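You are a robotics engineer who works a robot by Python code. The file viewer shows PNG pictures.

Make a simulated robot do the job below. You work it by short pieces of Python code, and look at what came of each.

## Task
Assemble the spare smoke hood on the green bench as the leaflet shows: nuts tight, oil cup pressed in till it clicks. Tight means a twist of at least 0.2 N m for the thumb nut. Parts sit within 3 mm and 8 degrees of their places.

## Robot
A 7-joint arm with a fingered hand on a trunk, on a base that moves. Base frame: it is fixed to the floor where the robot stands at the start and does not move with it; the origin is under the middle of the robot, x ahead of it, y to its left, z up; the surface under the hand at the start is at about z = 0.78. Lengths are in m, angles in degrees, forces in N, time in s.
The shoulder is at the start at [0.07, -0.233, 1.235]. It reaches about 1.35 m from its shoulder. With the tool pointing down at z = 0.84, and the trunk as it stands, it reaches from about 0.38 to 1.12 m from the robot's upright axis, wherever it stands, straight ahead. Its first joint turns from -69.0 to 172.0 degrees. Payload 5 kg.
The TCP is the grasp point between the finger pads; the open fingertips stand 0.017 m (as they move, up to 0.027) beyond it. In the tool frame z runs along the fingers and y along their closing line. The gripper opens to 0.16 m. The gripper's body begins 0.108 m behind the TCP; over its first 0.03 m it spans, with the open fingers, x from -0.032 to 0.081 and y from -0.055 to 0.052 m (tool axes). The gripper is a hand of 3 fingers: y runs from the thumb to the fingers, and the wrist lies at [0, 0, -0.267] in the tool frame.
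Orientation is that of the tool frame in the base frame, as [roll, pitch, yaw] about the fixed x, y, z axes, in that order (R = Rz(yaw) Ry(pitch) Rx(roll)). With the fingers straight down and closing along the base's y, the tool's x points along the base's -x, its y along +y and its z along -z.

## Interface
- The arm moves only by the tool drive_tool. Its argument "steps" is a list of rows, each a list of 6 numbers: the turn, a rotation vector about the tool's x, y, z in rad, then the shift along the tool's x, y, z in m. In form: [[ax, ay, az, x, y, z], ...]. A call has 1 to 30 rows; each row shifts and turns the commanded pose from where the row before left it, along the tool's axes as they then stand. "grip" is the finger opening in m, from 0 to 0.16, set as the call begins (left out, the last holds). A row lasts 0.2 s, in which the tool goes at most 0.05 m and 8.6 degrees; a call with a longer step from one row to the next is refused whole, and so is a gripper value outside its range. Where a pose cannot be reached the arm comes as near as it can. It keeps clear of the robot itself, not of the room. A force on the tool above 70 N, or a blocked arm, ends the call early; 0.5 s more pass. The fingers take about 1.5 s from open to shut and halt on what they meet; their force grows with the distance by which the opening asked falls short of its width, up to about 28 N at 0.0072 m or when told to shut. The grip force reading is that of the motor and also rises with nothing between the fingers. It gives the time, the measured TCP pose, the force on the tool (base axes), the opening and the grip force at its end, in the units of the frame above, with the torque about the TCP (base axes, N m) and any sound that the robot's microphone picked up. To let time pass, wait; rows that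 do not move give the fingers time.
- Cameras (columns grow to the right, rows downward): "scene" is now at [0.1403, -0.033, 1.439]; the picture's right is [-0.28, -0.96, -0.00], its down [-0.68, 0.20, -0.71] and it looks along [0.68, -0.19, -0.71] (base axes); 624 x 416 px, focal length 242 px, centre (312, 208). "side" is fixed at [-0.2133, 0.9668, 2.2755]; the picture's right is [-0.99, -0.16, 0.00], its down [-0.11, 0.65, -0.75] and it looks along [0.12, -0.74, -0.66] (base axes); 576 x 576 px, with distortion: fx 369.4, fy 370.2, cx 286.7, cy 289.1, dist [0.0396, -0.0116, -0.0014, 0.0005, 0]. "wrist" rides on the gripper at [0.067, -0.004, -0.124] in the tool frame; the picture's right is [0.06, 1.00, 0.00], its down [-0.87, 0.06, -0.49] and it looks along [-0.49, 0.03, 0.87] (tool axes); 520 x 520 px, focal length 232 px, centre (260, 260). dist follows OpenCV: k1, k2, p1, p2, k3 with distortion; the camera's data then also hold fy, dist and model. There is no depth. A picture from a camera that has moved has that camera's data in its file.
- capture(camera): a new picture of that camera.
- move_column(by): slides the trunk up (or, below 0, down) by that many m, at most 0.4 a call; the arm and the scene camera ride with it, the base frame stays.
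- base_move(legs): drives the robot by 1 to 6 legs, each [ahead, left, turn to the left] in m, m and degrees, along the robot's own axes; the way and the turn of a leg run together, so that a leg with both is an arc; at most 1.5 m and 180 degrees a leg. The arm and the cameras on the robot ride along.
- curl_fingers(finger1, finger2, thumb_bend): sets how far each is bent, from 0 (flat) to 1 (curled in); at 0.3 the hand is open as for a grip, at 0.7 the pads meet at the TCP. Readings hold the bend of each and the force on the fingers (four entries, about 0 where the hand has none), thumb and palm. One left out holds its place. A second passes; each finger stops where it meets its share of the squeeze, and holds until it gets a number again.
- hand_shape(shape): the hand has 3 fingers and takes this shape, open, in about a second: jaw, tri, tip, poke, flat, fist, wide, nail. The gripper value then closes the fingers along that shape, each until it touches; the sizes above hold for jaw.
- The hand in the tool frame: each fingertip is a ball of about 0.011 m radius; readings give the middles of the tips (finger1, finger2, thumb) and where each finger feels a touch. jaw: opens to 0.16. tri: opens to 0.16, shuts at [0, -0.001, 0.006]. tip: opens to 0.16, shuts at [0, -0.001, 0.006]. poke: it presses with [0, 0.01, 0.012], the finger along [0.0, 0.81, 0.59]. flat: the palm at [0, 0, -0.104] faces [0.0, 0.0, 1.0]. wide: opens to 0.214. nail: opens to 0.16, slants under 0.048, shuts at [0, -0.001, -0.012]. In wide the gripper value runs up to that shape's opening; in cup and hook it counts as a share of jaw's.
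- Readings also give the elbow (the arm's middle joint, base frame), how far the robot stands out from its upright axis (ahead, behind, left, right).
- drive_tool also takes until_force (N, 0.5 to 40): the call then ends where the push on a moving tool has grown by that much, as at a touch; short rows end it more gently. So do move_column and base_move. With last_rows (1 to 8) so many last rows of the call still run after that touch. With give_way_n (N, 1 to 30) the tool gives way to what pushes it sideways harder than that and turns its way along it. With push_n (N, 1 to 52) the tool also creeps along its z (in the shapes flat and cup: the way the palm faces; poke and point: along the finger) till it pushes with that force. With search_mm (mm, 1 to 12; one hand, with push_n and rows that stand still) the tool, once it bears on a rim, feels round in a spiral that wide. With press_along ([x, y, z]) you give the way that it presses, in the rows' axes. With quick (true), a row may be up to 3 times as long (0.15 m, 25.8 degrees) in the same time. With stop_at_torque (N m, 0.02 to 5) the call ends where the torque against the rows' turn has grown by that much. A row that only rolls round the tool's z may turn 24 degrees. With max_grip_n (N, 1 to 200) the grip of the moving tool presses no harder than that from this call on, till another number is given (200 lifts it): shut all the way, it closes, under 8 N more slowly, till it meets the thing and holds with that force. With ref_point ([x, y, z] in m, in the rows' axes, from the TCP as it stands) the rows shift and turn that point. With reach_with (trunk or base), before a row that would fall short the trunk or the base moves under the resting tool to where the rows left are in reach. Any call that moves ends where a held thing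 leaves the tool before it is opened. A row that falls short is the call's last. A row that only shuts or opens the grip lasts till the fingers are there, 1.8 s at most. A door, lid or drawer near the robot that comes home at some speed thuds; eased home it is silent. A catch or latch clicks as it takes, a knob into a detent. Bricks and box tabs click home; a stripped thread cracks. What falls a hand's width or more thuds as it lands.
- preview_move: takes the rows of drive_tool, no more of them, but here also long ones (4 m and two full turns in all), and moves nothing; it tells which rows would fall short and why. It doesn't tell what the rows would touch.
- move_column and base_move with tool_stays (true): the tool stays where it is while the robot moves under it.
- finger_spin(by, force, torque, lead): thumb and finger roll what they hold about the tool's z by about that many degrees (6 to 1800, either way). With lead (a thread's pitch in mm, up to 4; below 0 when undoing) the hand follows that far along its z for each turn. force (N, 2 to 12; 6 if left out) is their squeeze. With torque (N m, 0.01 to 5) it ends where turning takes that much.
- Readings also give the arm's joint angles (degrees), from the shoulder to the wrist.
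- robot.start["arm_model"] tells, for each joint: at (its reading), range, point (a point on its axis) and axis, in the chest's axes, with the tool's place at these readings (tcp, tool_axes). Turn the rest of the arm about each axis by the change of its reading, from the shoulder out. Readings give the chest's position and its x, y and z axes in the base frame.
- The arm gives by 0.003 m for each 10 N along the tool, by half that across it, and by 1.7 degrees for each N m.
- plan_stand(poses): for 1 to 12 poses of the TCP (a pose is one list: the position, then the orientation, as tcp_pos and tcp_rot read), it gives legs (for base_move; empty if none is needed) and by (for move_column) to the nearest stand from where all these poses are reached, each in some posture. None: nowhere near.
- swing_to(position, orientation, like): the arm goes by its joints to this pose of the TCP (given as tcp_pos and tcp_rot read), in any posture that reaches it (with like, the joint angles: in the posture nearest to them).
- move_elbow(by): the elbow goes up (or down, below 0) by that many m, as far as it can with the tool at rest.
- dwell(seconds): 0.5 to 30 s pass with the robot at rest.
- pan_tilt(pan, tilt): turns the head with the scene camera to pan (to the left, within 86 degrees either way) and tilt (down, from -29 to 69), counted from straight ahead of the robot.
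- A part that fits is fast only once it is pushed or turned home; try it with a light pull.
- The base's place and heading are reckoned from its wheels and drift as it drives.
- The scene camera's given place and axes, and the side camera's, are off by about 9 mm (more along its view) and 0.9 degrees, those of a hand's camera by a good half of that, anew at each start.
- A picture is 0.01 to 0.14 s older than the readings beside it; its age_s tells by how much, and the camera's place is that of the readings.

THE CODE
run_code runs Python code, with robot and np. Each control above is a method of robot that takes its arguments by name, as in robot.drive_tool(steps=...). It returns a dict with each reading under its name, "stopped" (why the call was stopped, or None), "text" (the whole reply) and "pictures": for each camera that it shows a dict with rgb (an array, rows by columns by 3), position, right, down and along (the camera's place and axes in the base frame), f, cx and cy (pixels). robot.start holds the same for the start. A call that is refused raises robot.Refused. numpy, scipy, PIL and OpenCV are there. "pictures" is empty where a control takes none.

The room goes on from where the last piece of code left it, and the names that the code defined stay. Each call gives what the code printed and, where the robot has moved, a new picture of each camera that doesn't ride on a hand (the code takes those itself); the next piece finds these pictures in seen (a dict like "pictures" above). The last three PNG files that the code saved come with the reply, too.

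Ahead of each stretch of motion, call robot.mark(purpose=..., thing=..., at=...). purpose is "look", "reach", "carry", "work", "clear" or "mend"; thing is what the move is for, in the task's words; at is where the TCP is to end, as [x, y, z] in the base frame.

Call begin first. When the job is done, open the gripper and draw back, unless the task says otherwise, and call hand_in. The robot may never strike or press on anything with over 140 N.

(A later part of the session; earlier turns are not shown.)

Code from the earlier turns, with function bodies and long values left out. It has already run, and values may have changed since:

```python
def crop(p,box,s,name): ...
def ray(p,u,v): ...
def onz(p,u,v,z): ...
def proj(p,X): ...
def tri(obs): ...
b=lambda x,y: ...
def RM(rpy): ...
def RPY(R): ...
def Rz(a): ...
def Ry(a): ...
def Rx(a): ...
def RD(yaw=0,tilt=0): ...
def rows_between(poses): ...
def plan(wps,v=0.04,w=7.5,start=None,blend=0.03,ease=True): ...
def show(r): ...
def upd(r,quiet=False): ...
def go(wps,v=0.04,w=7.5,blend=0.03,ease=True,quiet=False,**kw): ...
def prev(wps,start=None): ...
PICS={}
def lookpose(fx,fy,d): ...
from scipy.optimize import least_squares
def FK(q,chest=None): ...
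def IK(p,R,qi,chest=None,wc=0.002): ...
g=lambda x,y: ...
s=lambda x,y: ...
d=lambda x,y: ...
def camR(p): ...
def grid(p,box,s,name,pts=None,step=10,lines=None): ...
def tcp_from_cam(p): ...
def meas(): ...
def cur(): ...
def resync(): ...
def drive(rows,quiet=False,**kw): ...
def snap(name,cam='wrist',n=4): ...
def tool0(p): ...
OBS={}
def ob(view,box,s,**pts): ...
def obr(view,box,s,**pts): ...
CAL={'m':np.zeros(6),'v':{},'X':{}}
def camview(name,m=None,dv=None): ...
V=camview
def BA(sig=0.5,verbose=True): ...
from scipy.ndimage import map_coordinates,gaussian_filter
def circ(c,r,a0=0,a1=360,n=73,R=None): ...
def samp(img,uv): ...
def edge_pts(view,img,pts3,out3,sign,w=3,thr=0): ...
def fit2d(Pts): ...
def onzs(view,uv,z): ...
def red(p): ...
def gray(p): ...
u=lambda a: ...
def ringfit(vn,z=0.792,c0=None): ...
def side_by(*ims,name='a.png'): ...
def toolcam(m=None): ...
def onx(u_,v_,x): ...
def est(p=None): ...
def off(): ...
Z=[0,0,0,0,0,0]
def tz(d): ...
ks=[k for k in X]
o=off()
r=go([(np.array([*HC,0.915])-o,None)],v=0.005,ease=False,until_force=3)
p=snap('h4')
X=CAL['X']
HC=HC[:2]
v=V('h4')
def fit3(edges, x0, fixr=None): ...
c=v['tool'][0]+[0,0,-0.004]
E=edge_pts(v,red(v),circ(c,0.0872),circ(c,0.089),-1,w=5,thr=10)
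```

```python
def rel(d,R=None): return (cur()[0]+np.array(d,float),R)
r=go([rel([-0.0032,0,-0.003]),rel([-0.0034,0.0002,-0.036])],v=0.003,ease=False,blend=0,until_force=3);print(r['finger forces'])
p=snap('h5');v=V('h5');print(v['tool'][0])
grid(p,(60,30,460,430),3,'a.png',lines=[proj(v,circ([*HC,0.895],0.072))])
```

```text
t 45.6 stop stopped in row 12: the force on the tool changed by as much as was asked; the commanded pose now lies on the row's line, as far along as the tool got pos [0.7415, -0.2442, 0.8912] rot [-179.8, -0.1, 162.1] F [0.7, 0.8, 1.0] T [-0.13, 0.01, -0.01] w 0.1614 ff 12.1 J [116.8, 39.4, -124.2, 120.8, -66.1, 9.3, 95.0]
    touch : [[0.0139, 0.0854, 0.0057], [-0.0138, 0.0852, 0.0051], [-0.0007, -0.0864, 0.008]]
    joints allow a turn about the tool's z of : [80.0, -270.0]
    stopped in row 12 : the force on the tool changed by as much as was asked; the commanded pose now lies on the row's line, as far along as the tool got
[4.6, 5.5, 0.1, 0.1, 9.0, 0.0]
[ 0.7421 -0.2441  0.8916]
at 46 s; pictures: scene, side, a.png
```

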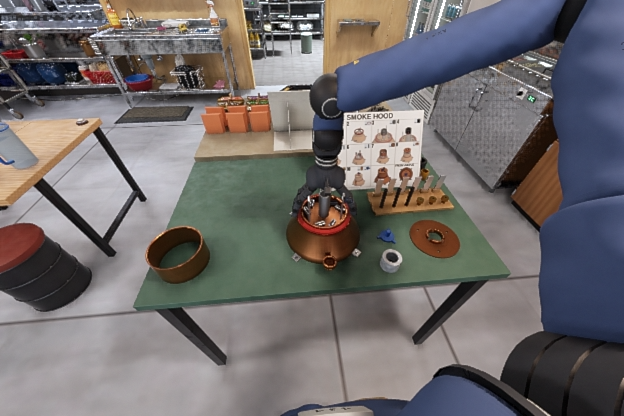

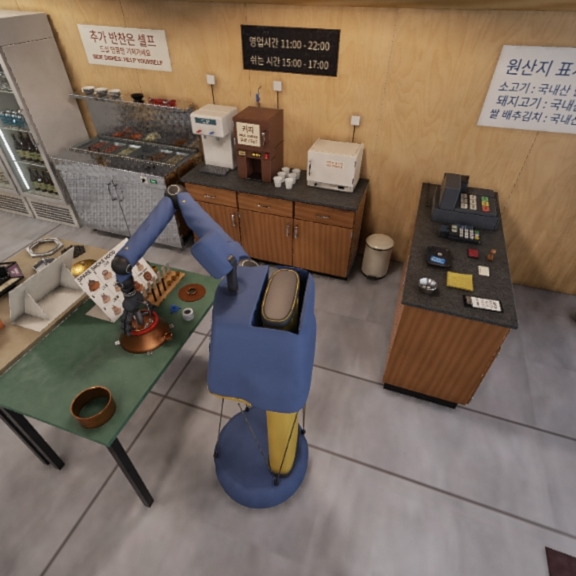

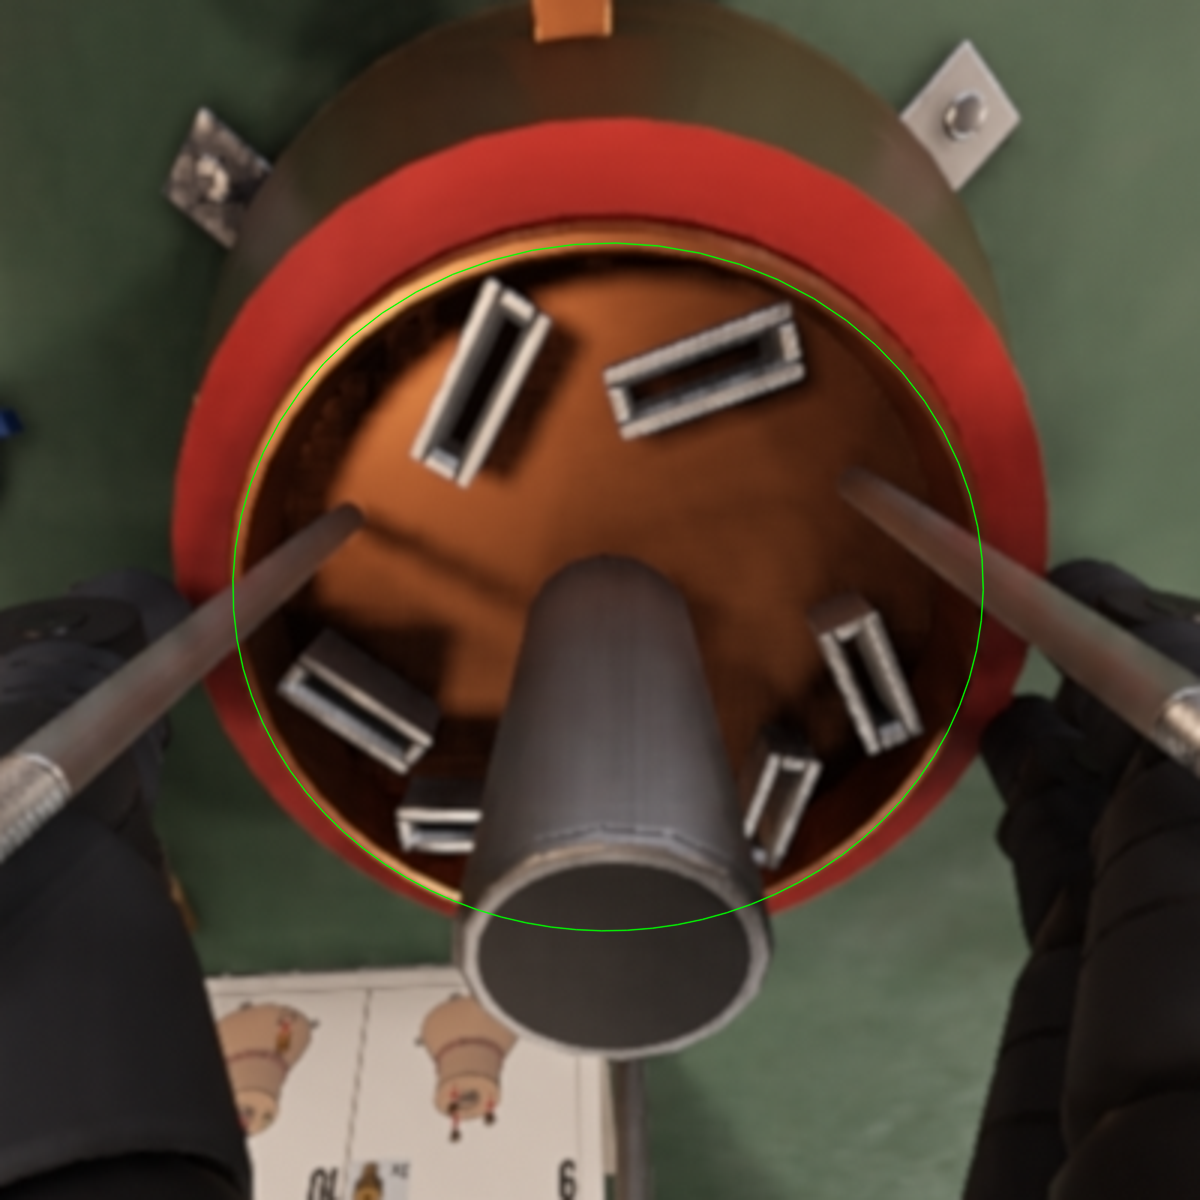

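```python
ob('h5',(60,30),3,s1a=(491,276),s1b=(553,318),s1c=(464,490),s1d=(410,455),s2a=(601,372),s2b=(790,301),s2c=(807,377),s2d=(625,441),s3a=(816,635),s3b=(877,608),s3c=(922,733),s3d=(874,757),
 s4a=(770,751),s4b=(822,761),s6a=(300,660),s6b=(434,741),s6c=(405,775),s6d=(277,686),s5a=(398,809),s5d=(403,853),tA1=(203,106),tA2=(163,189),tB1=(967,39),tB2=(1021,117),gb1=(371,987))
print(tri([(V('h2'),20,3),(V('w0'),356,181)]),onz(V('w0'),356,181,0.822))
robot.mark(purpose='clear',thing='gasket',at=[*map(float,HC),1.02])
r=drive([Z,Z],grip=0.188,quiet=True)
r=go([rel([0.002,0,0.13])],v=0.035)
p=snap('h6');v=V('h6');grid(p,(90,50,430,390),3,'a.png',lines=[proj(v,circ([*HC,0.888],0.0872))])
prev([([0.66,-0.34,1.02],None),([0.58,-0.40,0.93],None),([0.562,-0.40,0.82],None)])
```

```text
(array([ 0.5645, -0.4075,  0.8181]), [0.0064, 0.0064]) [ 0.5582 -0.4061  0.822 ]
t 48.7 stop None pos [0.7449, -0.2464, 1.0207] rot [179.9, -0.1, 162.1] F [-0.1, -0.8, 0.3] T [0.0, 0.03, 0.0] w 0.1874 ff 0.0 J [126.3, 40.7, -119.6, 120.5, -72.6, 20.7, 93.6]
    joints allow a turn about the tool's z of : [80.0, -270.0]
   meas-cmd mm [ 1.4 -2.2 -0.5] [ 0.29 -0.09 -0.  ]
every row is in reach
fingertips at the last pose, as now bent (base frame): [[0.581, -0.295, 0.821], [0.61, -0.305, 0.822], [0.53, -0.501, 0.822]]
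at 49 s; pictures: scene, side, a.png
```

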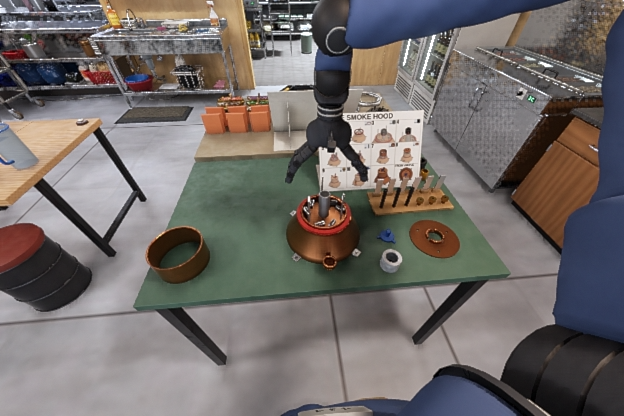

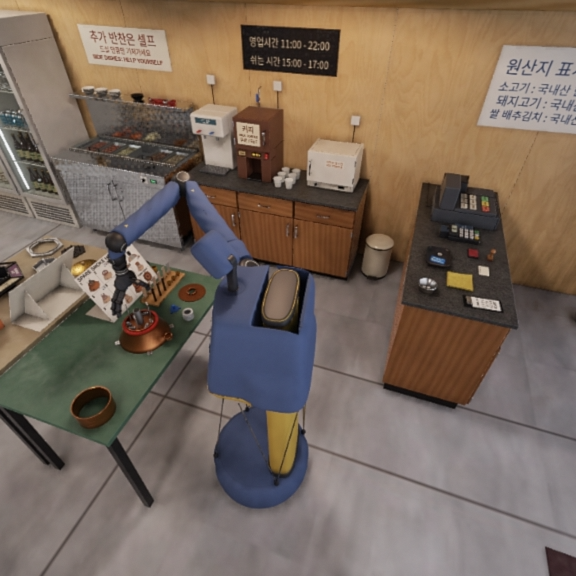

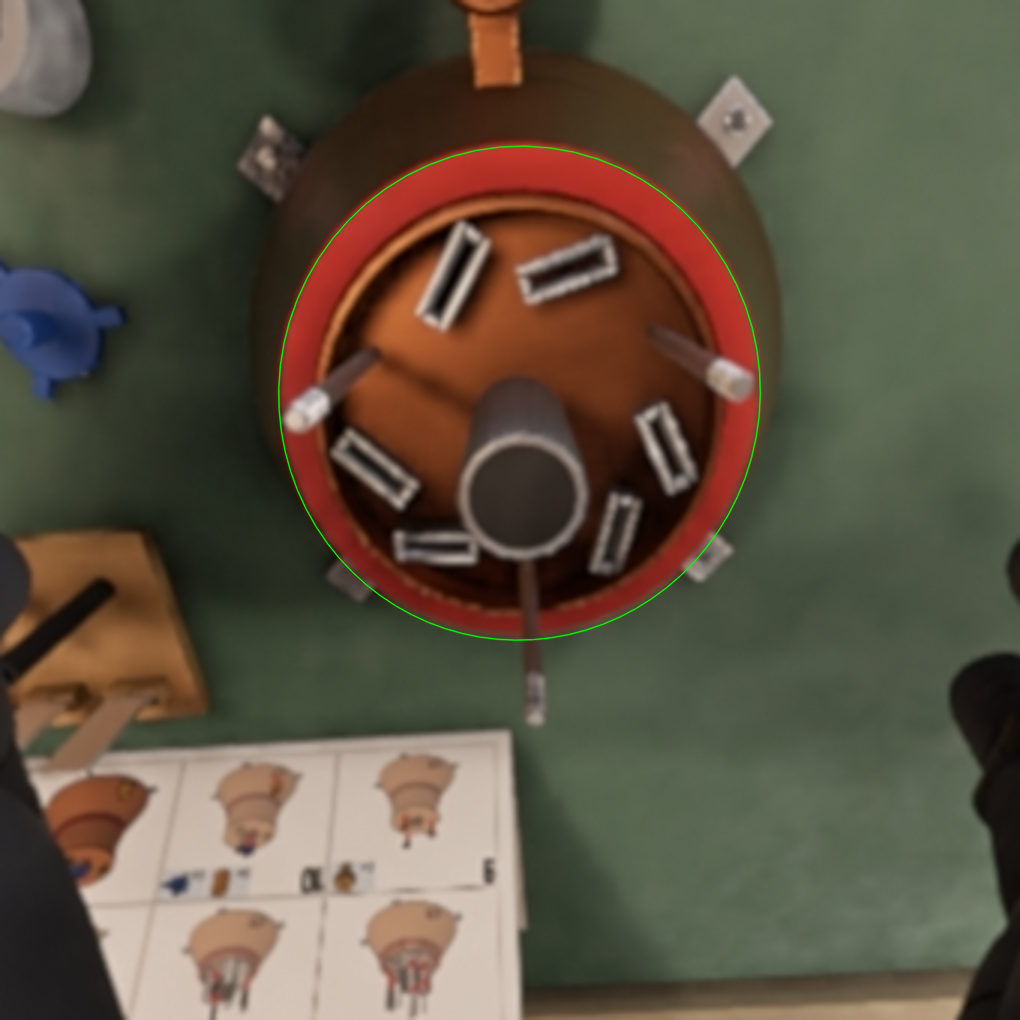

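```python
GB=np.array([0.561,-0.406])
robot.mark(purpose='reach',thing='grey bush',at=[*map(float,GB),0.818])
r=go([([0.66,-0.33,1.035],RD(-18.3)),([0.585,-0.395,0.96],None),([*GB,0.885],None)],grip=0.085)
print(r['fingertips'])
p=snap('b1');v=V('b1');grid(p,(0,0,520,520),2,'a.png',lines=[proj(v,circ([*GB,0.822],0.027))],pts=proj(toolcam(),np.array(r['fingertips'])))
```

```text
t 51.9 stop None pos [0.5643, -0.4082, 0.8846] rot [179.9, -0.1, 161.6] F [-1.3, 1.1, 0.1] T [-0.02, -0.03, 0.01] w 0.0845 ff 0.1 J [125.7, 66.9, -131.0, 141.1, -75.1, 2.4, 87.9]
    joints allow a turn about the tool's z of : [80.0, -260.0]
   meas-cmd mm [ 3.3 -2.2 -0.4] [ 0.13  0.06 -0.1 ]
[[0.0145, 0.0531, 0.0056], [-0.015, 0.0523, 0.006], [0.0, -0.0529, 0.0055]]
at 52 s; pictures: scene, side, a.png
```

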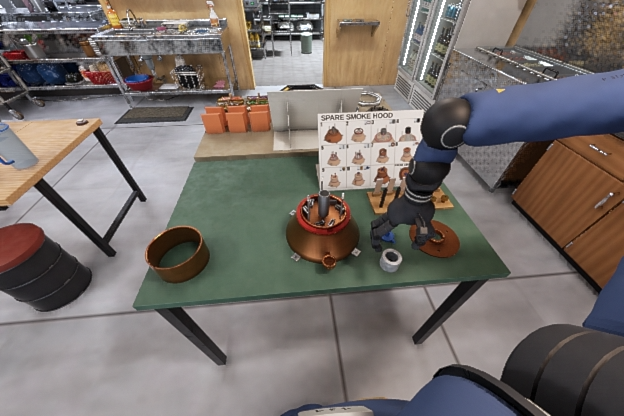

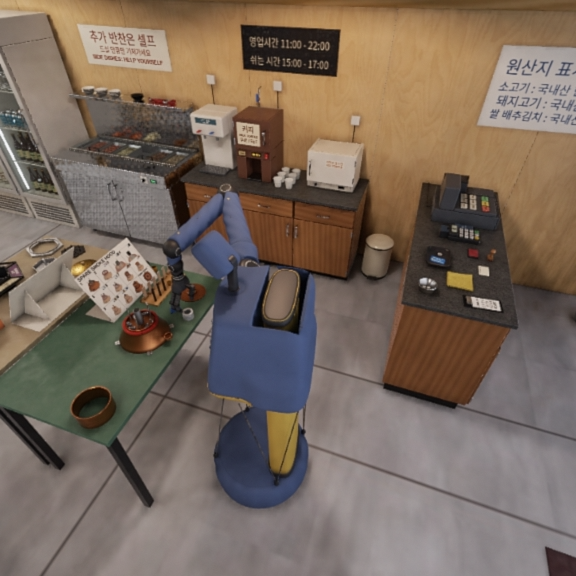

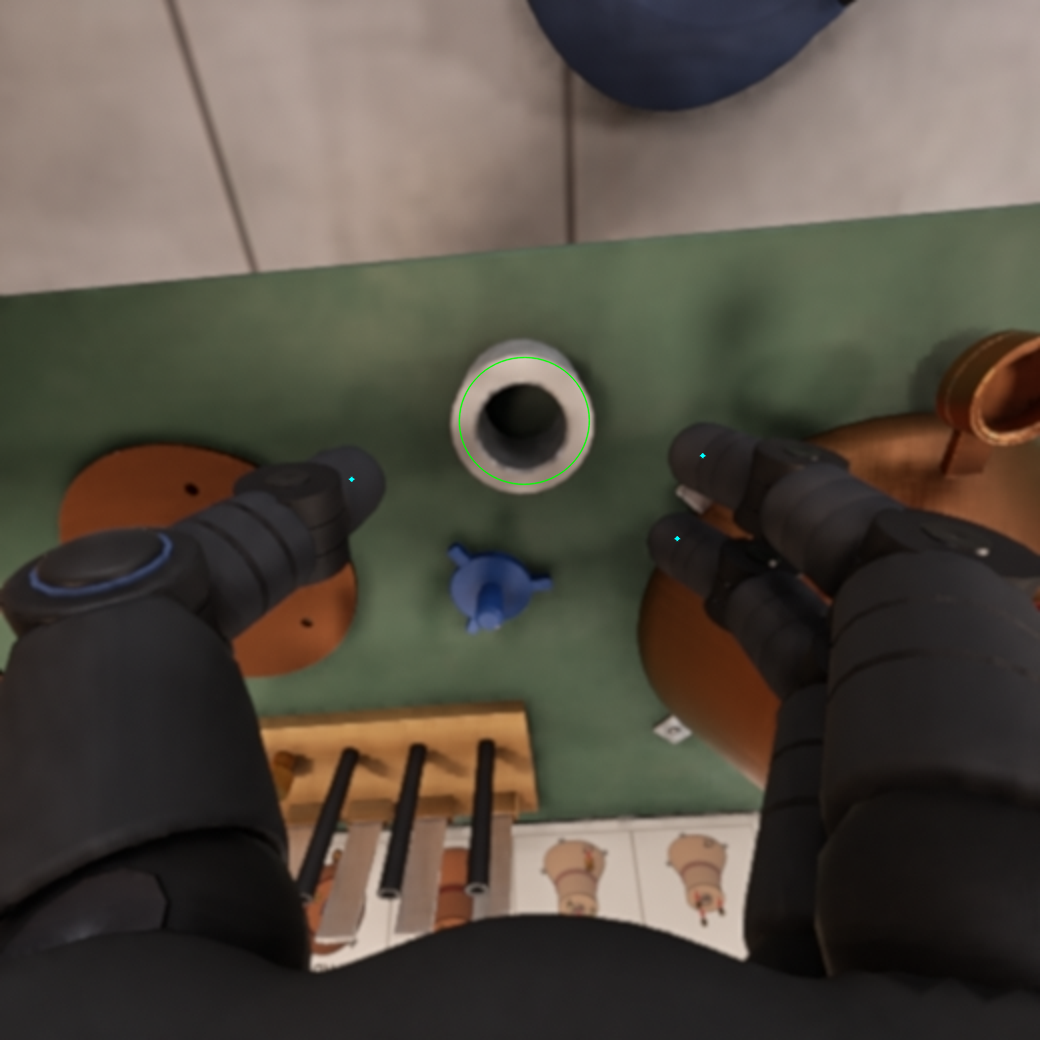

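```python
ob('b1',(0,0),2,tube1=(476.5,889),tube2=(390.5,892),blue=(488,618),rackNL=(524,707),gb1=(634,830),tC1=(654,729),tC2=(673,744))
BA(verbose=False);X=CAL['X'];v=V('b1')
def sat(p): a=p['rgb'].astype(float); return gaussian_filter(a[...,0]*0.5+a[...,2]*0.5,0.5)
c0=onz(v,261.3,211.5,0.822)
Eo=edge_pts(v,sat(v),circ(c0,0.0297,-120,80),circ(c0,0.031,-120,80),-1,w=3,thr=8)
Ei=edge_pts(v,sat(v),circ(c0,0.019),circ(c0,0.02),1,w=3,thr=8)
Eb=edge_pts(v,sat(v),circ([*c0[:2],0.782],0.0297,120,200,30),circ([*c0[:2],0.782],0.031,120,200,30),-1,w=3,thr=5)
for z in(0.818,0.822,0.826):
    xo,e=fit2d(onzs(v,Eo,z));xi,e2=fit2d(onzs(v,Ei,z))
    print(z,xo,xi,np.median(np.linalg.norm(onzs(v,Eb,0.782)[:,:2]-xo[:2],axis=1)))
grid(p,(210,155,310,260),8,'a.png',pts=np.vstack([Eo,Ei,Eb]));print(v['tool'][0])
```

```text
mount mm [-4.2179 -1.1998 -0.8589] +- [1.3442 1.4909 1.3065] deg [-0.0182  0.4165 -0.1449] +- [0.0979 0.1278 0.0809]
0.818 [ 0.564  -0.4071  0.0305] [ 0.5637 -0.4071  0.019 ] 0.031122576048168864
0.822 [ 0.5628 -0.4068  0.0299] [ 0.5624 -0.4068  0.0186] 0.029927695166153644
0.826 [ 0.5615 -0.4065  0.0292] [ 0.5612 -0.4065  0.0182] 0.028682036107611403
[ 0.5633 -0.4075  0.8847]
at 52 s; pictures: a.png
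```

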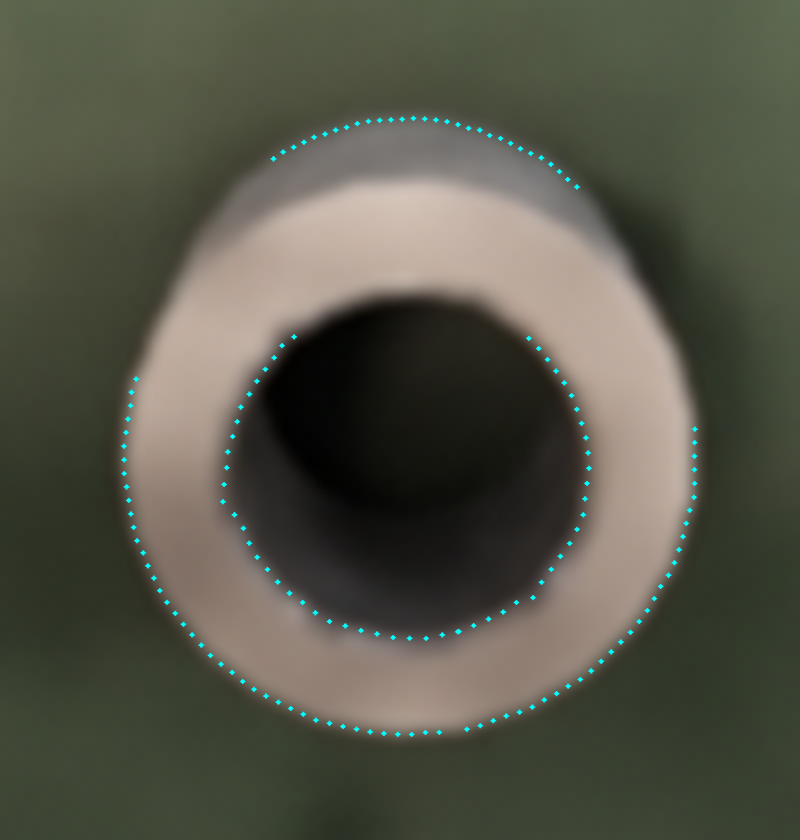

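```python
GB=np.array([0.5626,-0.4068]);o=off();print(o)
r=go([(np.array([*GB,0.817])-o,None)],v=0.025,grip=0.078)
print(est()[0])
r=drive([Z,Z,Z],grip=0.045,max_grip_n=12);print(r['fingertips'],r['finger forces'])
p=snap('b2');v=V('b2');print(v['tool'][0])
def bushfit(v,c0,img,sg=-1,ro=0.0299,ri=0.0186,w=4):
    c0=np.array(c0,float)
    for it in range(2):
        Eo=edge_pts(v,img,circ(c0,ro),circ(c0,ro+.001),sg,w=w,thr=6)
        Ei=edge_pts(v,img,circ(c0,ri),circ(c0,ri+.001),-sg,w=w,thr=6)
        xo,e=fit2d(onzs(v,Eo,c0[2]));xi,e2=fit2d(onzs(v,Ei,c0[2]));c0[:2]=xi[:2]
    return xo,xi,np.vstack([Eo,Ei])
xo,xi,E=bushfit(v,[*GB,0.822],sat(v));print(xo,xi)
grid(p,(160,160,360,360),4,'a.png',pts=E)
```

```text
[ 0.0023 -0.0016 -0.0004]
t 53.4 stop None pos [0.5609, -0.4051, 0.818] rot [179.9, 0.0, 161.6] F [-1.1, -0.5, -0.5] T [0.0, 0.01, 0.0] w 0.0778 ff 0.1 J [116.3, 66.4, -131.0, 139.3, -71.5, -5.7, 86.6]
    joints allow a turn about the tool's z of : [80.0, -250.0]
   meas-cmd mm [0.6 0.1 0.6] [ 0.09 -0.03 -0.1 ]
[ 0.5607 -0.4046  0.8172]
t 54.7 stop None pos [0.561, -0.4049, 0.8175] rot [179.8, 0.0, 161.6] F [0.5, 0.1, -0.4] T [0.0, 0.01, 0.01] w 0.05 ff 11.9 J [116.3, 66.4, -131.0, 139.3, -71.4, -5.7, 86.6]
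    mean force : [-0.06, -0.05, -0.09]
    touch : [[0.0115, 0.0274, 0.0063], [-0.0105, 0.0281, 0.0056], [0.0001, -0.026, 0.0044]]
    joints allow a turn about the tool's z of : [80.0, -250.0]
   meas-cmd mm [0.7 0.3 0.1] [ 0.19 -0.06 -0.1 ]
[[0.0147, 0.0345, 0.0064], [-0.0146, 0.0349, 0.0059], [-0.0002, -0.0372, 0.0035]] [4.3, 4.9, 0.0, 0.0, 9.7, 0.0]
[ 0.5608 -0.4044  0.8168]
[ 0.5644 -0.4028  0.0299] [ 0.5639 -0.4026  0.0188]
at 55 s; pictures: scene, side, a.png
```

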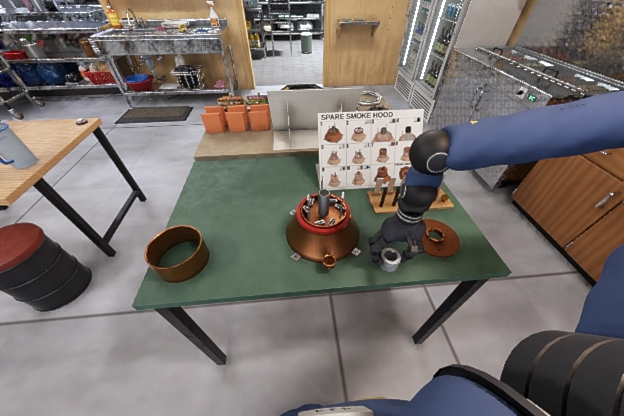

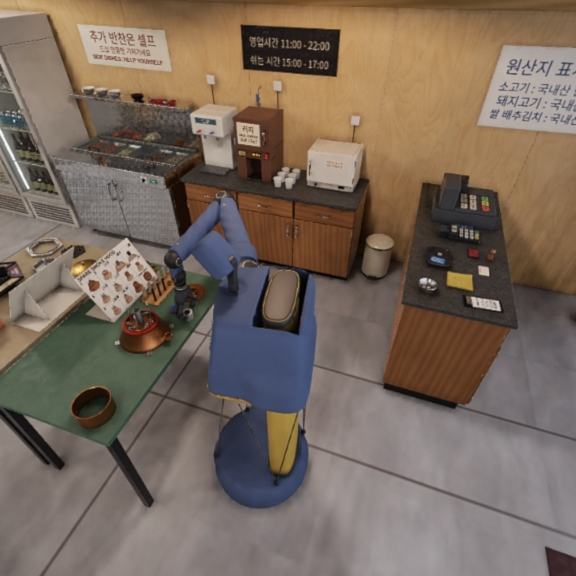

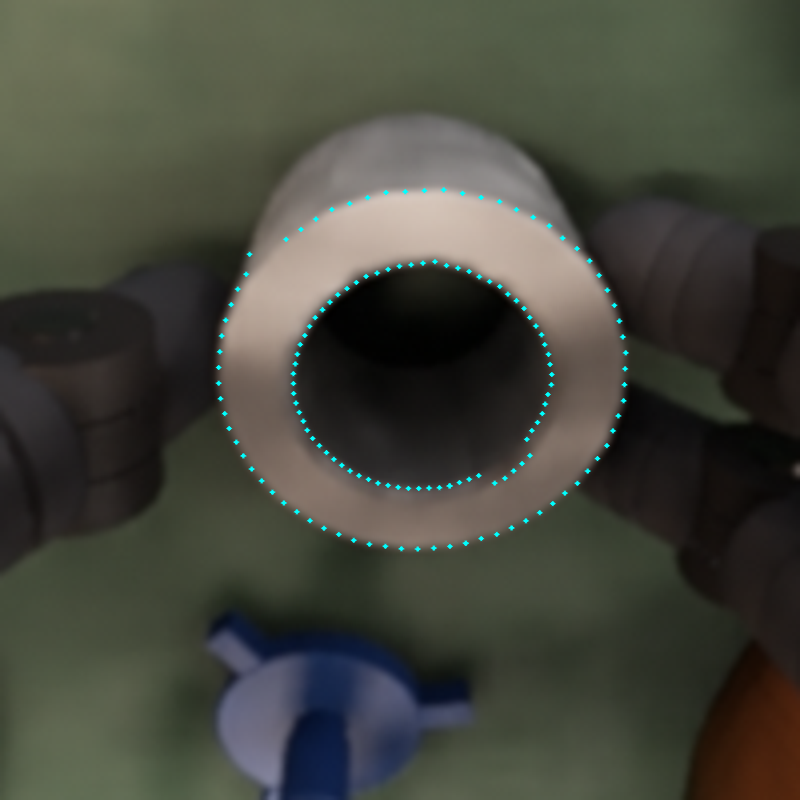

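```python
t,R=v['tool'];bt=R.T@(np.array([0.5642,-0.4027,0.822])-t);print(bt)
RH=RD(-18.3)
def tcp_for(pt,ptool,R): return np.array(pt,float)-R@np.array(ptool)
bb=bt+[0,0,0.041]
tgt=tcp_for([*HC,0.973],bb,RH);print(tgt)
robot.mark(purpose='carry',thing='grey bush',at=[*map(float,tgt[:2]),0.917])
r=go([([0.563,-0.403,0.88],RH),([0.61,-0.36,1.04],RH),([*(tgt[:2]+[-0.002,0.002]),1.055],RH),(tgt+[-0.002,0.002,0],RH)],v=0.04)
p=snap('b3');v=V('b3');t,R=v['tool'];c=t+R@bt
xo,xi,E=bushfit(v,c,sat(v));print(c,xo,xi,'bottom',t+R@bb,HC)
grid(p,(110,70,410,370),3.5,'a.png',pts=proj(v,[X[k] for k in X]),lines=[proj(v,circ([*HC,0.9648],0.0174)),proj(v,circ(t+R@bb,0.0186))])
```

```text
[-0.0027  0.0028 -0.0052]
[ 0.7411 -0.246   1.0088]
t 57.8 stop None pos [0.7395, -0.2447, 1.0083] rot [179.6, 0.0, 161.5] F [-0.2, 1.6, -0.8] T [-0.01, -0.02, -0.01] w 0.0487 ff 11.9 J [126.8, 40.5, -121.0, 121.6, -70.9, 20.0, 95.3]
    touch : [[0.011, 0.0273, 0.0066], [-0.0118, 0.0275, 0.0071], [0.0002, -0.0254, 0.0052]]
    joints allow a turn about the tool's z of : [70.0, -270.0]
   meas-cmd mm [ 0.4 -0.7 -0.5] [ 0.38 -0.13 -0.2 ]
[ 0.7424 -0.2429  1.013 ] [ 0.7427 -0.2427  0.0298] [ 0.7424 -0.2427  0.0189] bottom [ 0.7424 -0.2426  0.972 ] [ 0.7445 -0.2442]
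at 58 s; pictures: scene, side, a.png
```

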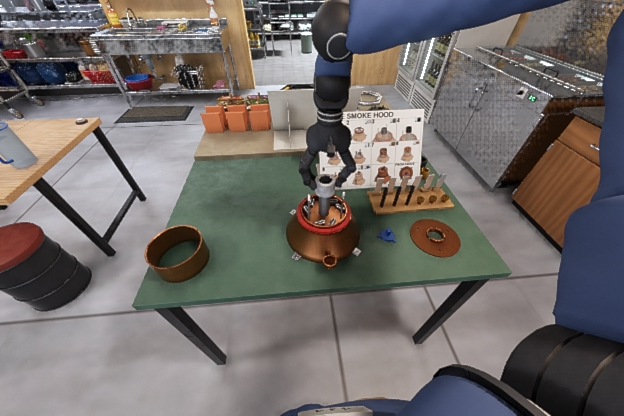

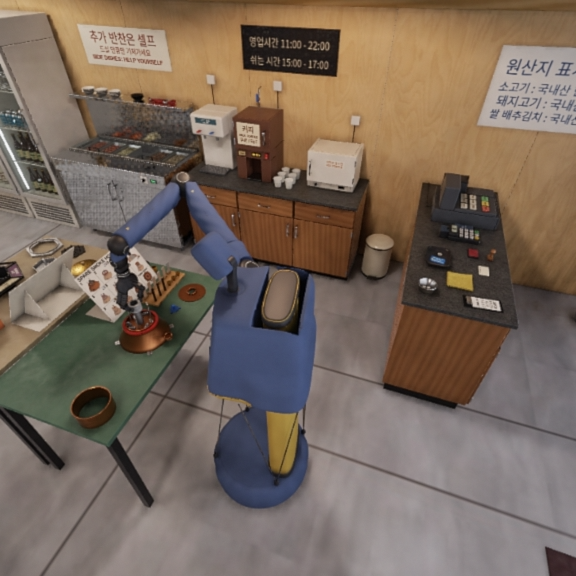

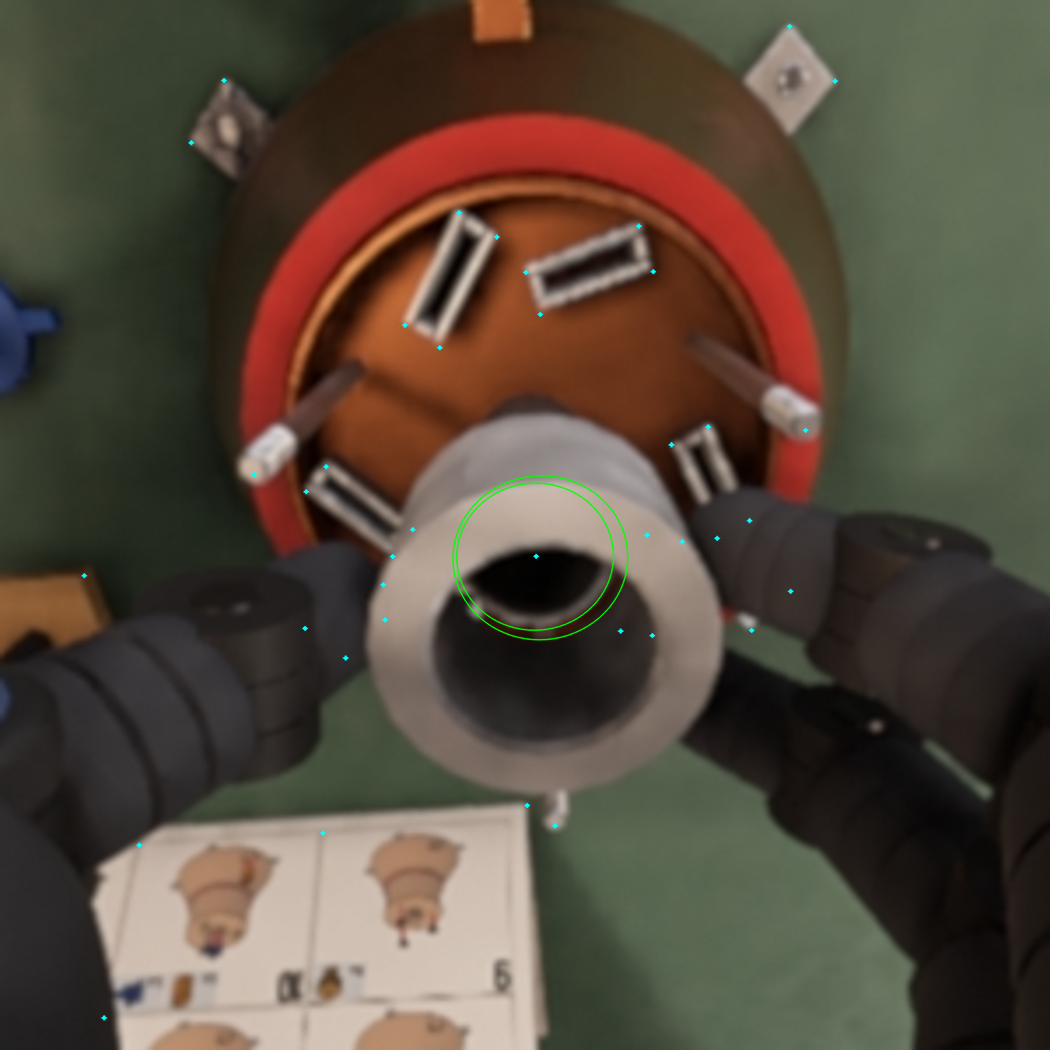

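```python
rows=plan([rel([0.002,-0.0015,-0.002])],ease=False)+[tz(0.003)]*4+[tz(0.005)]*17
r=drive(rows,until_force=4);print(r['finger forces'])
p=snap('b4');v=V('b4');t,R=v['tool'];print('bottom',t+R@bb)
grid(p,(60,30,460,430),2.5,'a.png')
```

```text
t 63.0 stop stopped in row 22: the force on the tool changed by as much as was asked; the commanded pose now lies on the row's line, as far along as the tool got pos [0.7431, -0.2459, 0.9118] rot [179.6, 0.1, 161.4] F [0.0, -0.2, 0.3] T [-0.02, 0.01, -0.01] w 0.0487 ff 12.2 J [118.9, 40.0, -123.7, 121.3, -66.6, 11.1, 95.5]
    touch : [[0.0107, 0.0268, 0.0056], [-0.0107, 0.0278, 0.0063], [0.0004, -0.0258, 0.0043]]
    joints allow a turn about the tool's z of : [80.0, -270.0]
    stopped in row 22 : the force on the tool changed by as much as was asked; the commanded pose now lies on the row's line, as far along as the tool got
[4.8, 5.9, 0.0, 0.1, 10.6, 0.0]
bottom [ 0.7462 -0.2442  0.8766]
at 63 s; pictures: scene, side, a.png
```

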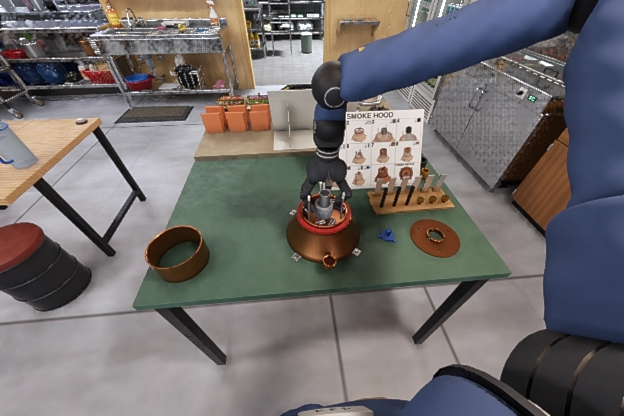

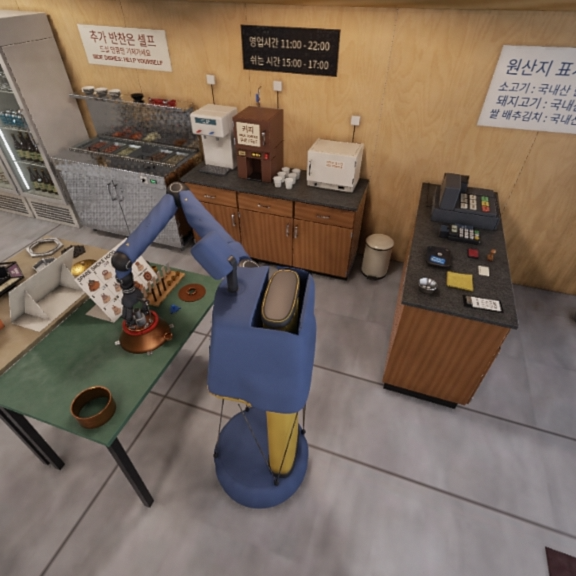

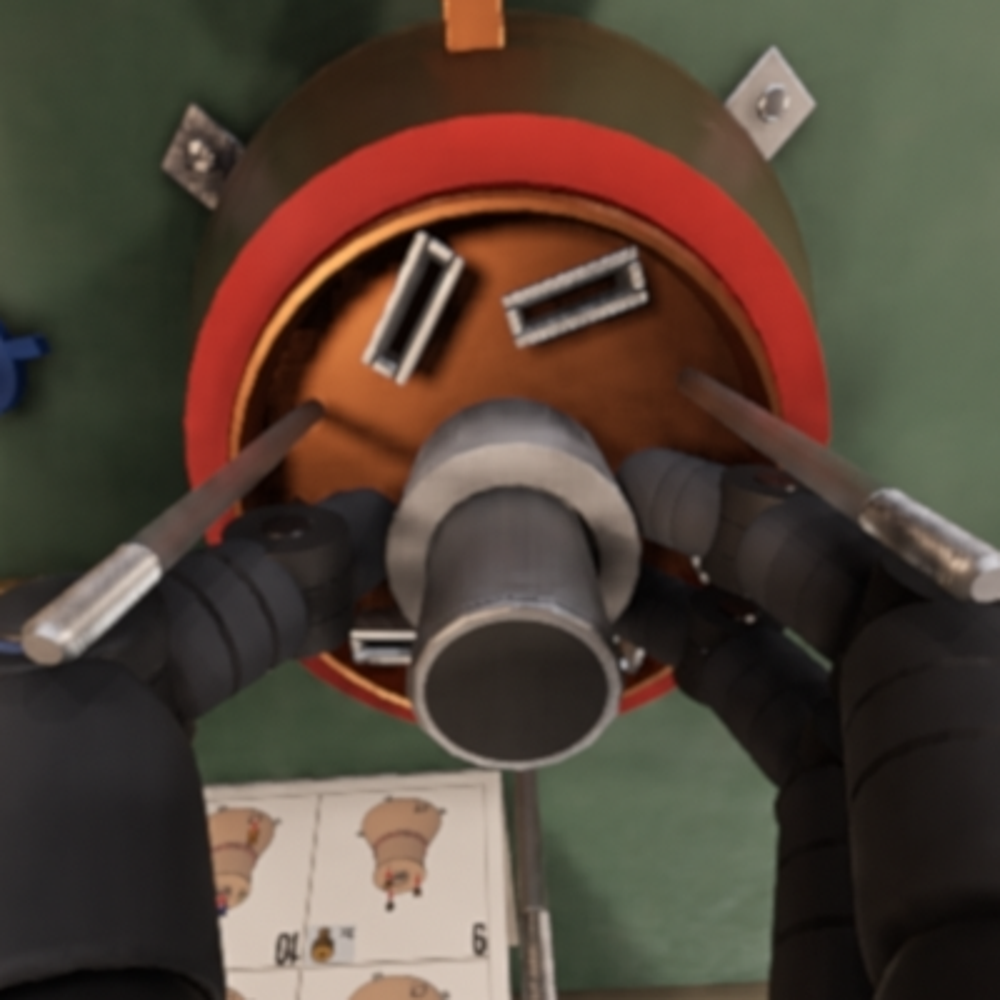

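```python
side_by(grid(PICS['w0'],(140,280,230,470),6,None),grid(PICS['w1'],(130,110,230,320),5.4,None))
grid(PICS['w2'],(0,60,150,300),4,'b.png')
```

```text
at 63 s; pictures: a.png, b.png
```

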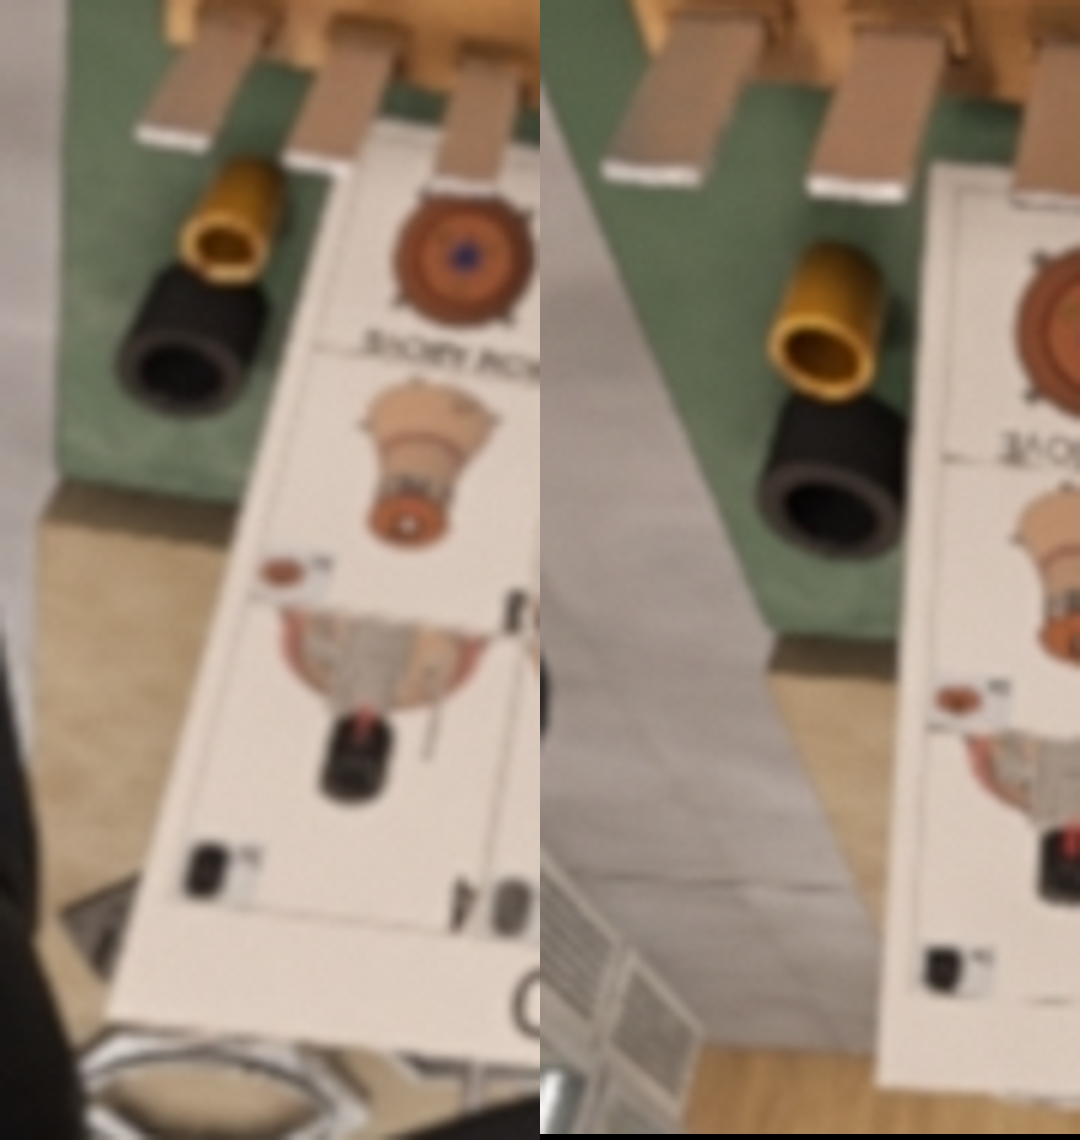

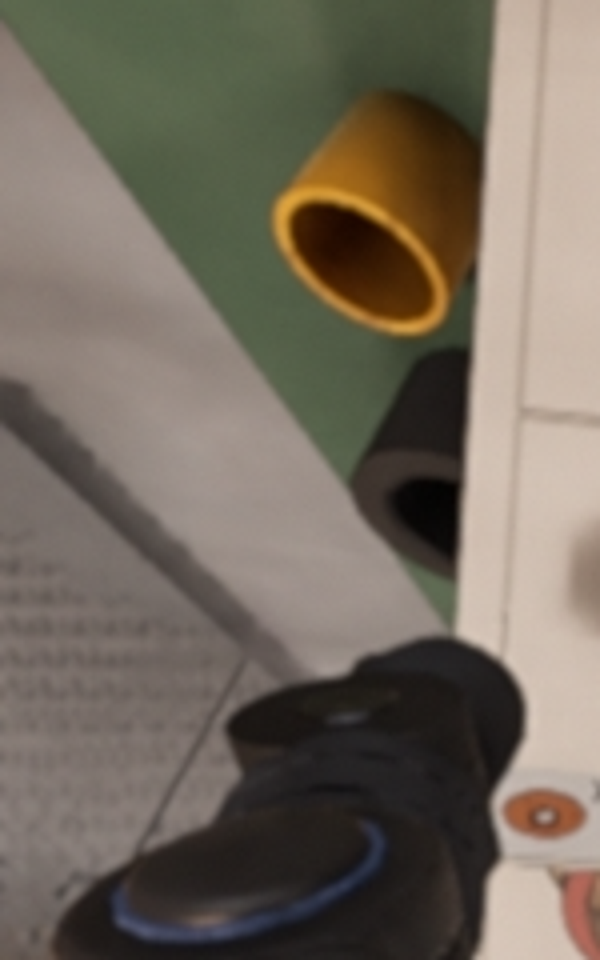

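```python
ob('w0',(140,280),6,cupT=(224,245),blkT=(182,372),TR=(107,1020),BR=(379,121),v6a=(137,133),v6b=(207,142),v5a=(284,156),v5b=(352,166))
ob('w1',(130-100,110),5.4,cupT=(822,355),blkT=(832,510),TR=(878,1085),BR=(931,164),v6a=(604,172),v6b=(702,179),v5a=(808,186),v5b=(906,191))
ob('w2',(0,60),4,cupT=(362,263))
for k in('cupT','blkT','TR','BR','v6a','v6b','v5a','v5b'):
    print(k,tri([(V(n),*uv) for n,uv in OBS[k].items()]))
    
print(onz(V('w1'),*OBS['blkT']['w1'],0.822),onz(V('w0'),*OBS['blkT']['w0'],0.822))
OBS0={k:OBS[k].pop('w0') for k in list(OBS) if 'w0' in OBS[k]}
side_by(grid(PICS['s1'],(395,105,465,225),8,None),grid(PICS['w3'],(400,60,520,520),2,None),name='b.png')
```

```text
cupT (array([ 0.9169, -0.7614,  0.8216]), [0.0005, 0.0003, 0.0006])
blkT (array([ 0.991 , -0.7869,  0.823 ]), [0.0001, 0.0001])
TR (array([ 1.017 , -0.7378,  1.0486]), [0.0001, 0.0001])
BR (array([ 0.8712, -0.7069,  0.7936]), [0.0016, 0.0045, 0.0027, 0.0061])
v6a (array([ 0.8078, -0.7604,  0.8821]), [0.0001, 0.0001])
v6b (array([ 0.8141, -0.7391,  0.8778]), [0.0004, 0.0004])
v5a (array([ 0.8175, -0.7127,  0.879 ]), [0.0002, 0.0002])
v5b (array([ 0.8238, -0.6904,  0.8748]), [0.0001, 0.0001])
[ 0.9919 -0.7874  0.822 ] [ 0.9923 -0.7874  0.822 ]
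at 63 s; pictures: b.png
```

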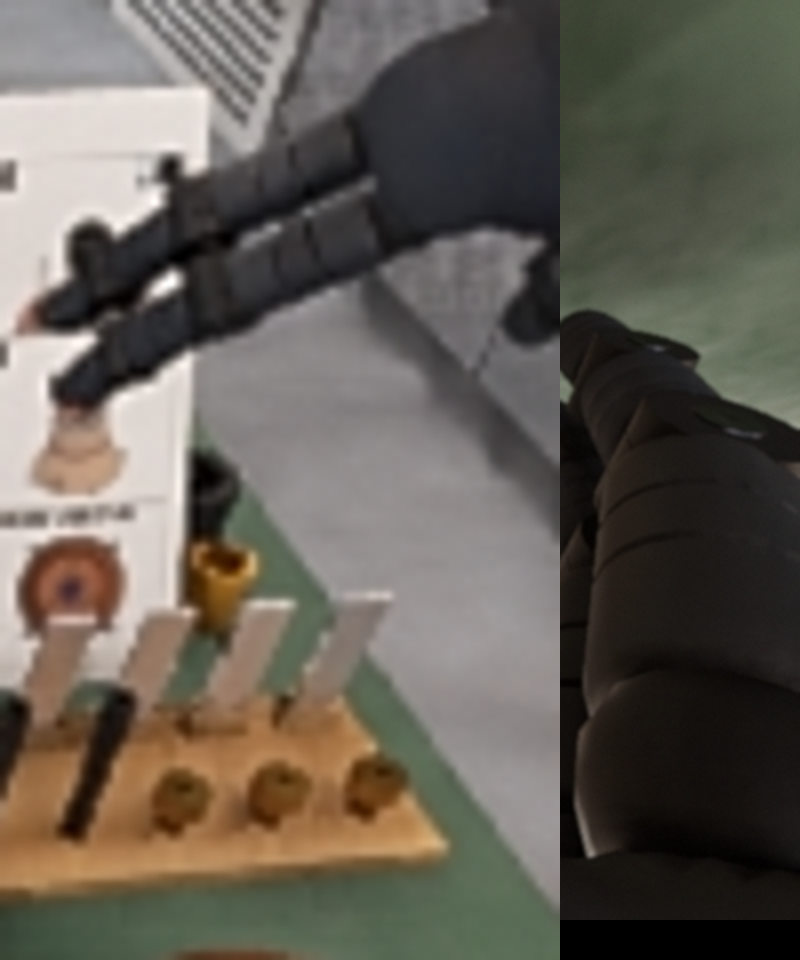

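```python
BB=np.array([0.992,-0.7873]);RB=RD(101.7)
wps=[([*cur()[0][:2],1.04],RD(-18.3)),([0.78,-0.55,1.03],RD(45)),([0.87,-0.83,0.98],RB),([0.982,-0.82,0.90],RB)]
prev(wps+[([*BB,0.85],RB),([*BB,0.815],RB)])
robot.mark(purpose='clear',thing='grey bush',at=[*map(float,HC),1.04])
r=drive([Z,Z],grip=0.073,quiet=True)
r=go([rel([0,0,0.105])],v=0.04,quiet=True)
robot.mark(purpose='reach',thing='black bush',at=[*map(float,BB),0.818])
r=go([([0.752,-0.29,1.04],RD(-10))]+wps[1:],v=0.045,w=8)
p=snap('k1');v=V('k1');grid(p,(0,0,520,520),2,'a.png',lines=[proj(v,circ([*BB,0.822],0.0299)),proj(v,circ([0.917,-0.7615,0.822],0.019))])
```

```text
every row is in reach
fingertips at the last pose, as now bent (base frame): [[0.961, -0.809, 0.81], [0.955, -0.78, 0.809], [1.027, -0.78, 0.81]]
t 71.0 stop None pos [0.9818, -0.819, 0.9034] rot [179.9, 0.0, -78.2] F [0.7, -0.1, 0.6] T [-0.01, 0.03, -0.03] w 0.0719 ff 0.0 J [106.7, 42.5, -140.5, 39.0, -73.5, 37.3, -105.2]
    joints allow a turn about the tool's z of : [290.0, -70.0]
   meas-cmd mm [-0.2  1.   3.4] [-0.02  0.1   0.1 ]
at 71 s; pictures: scene, side, a.png
```

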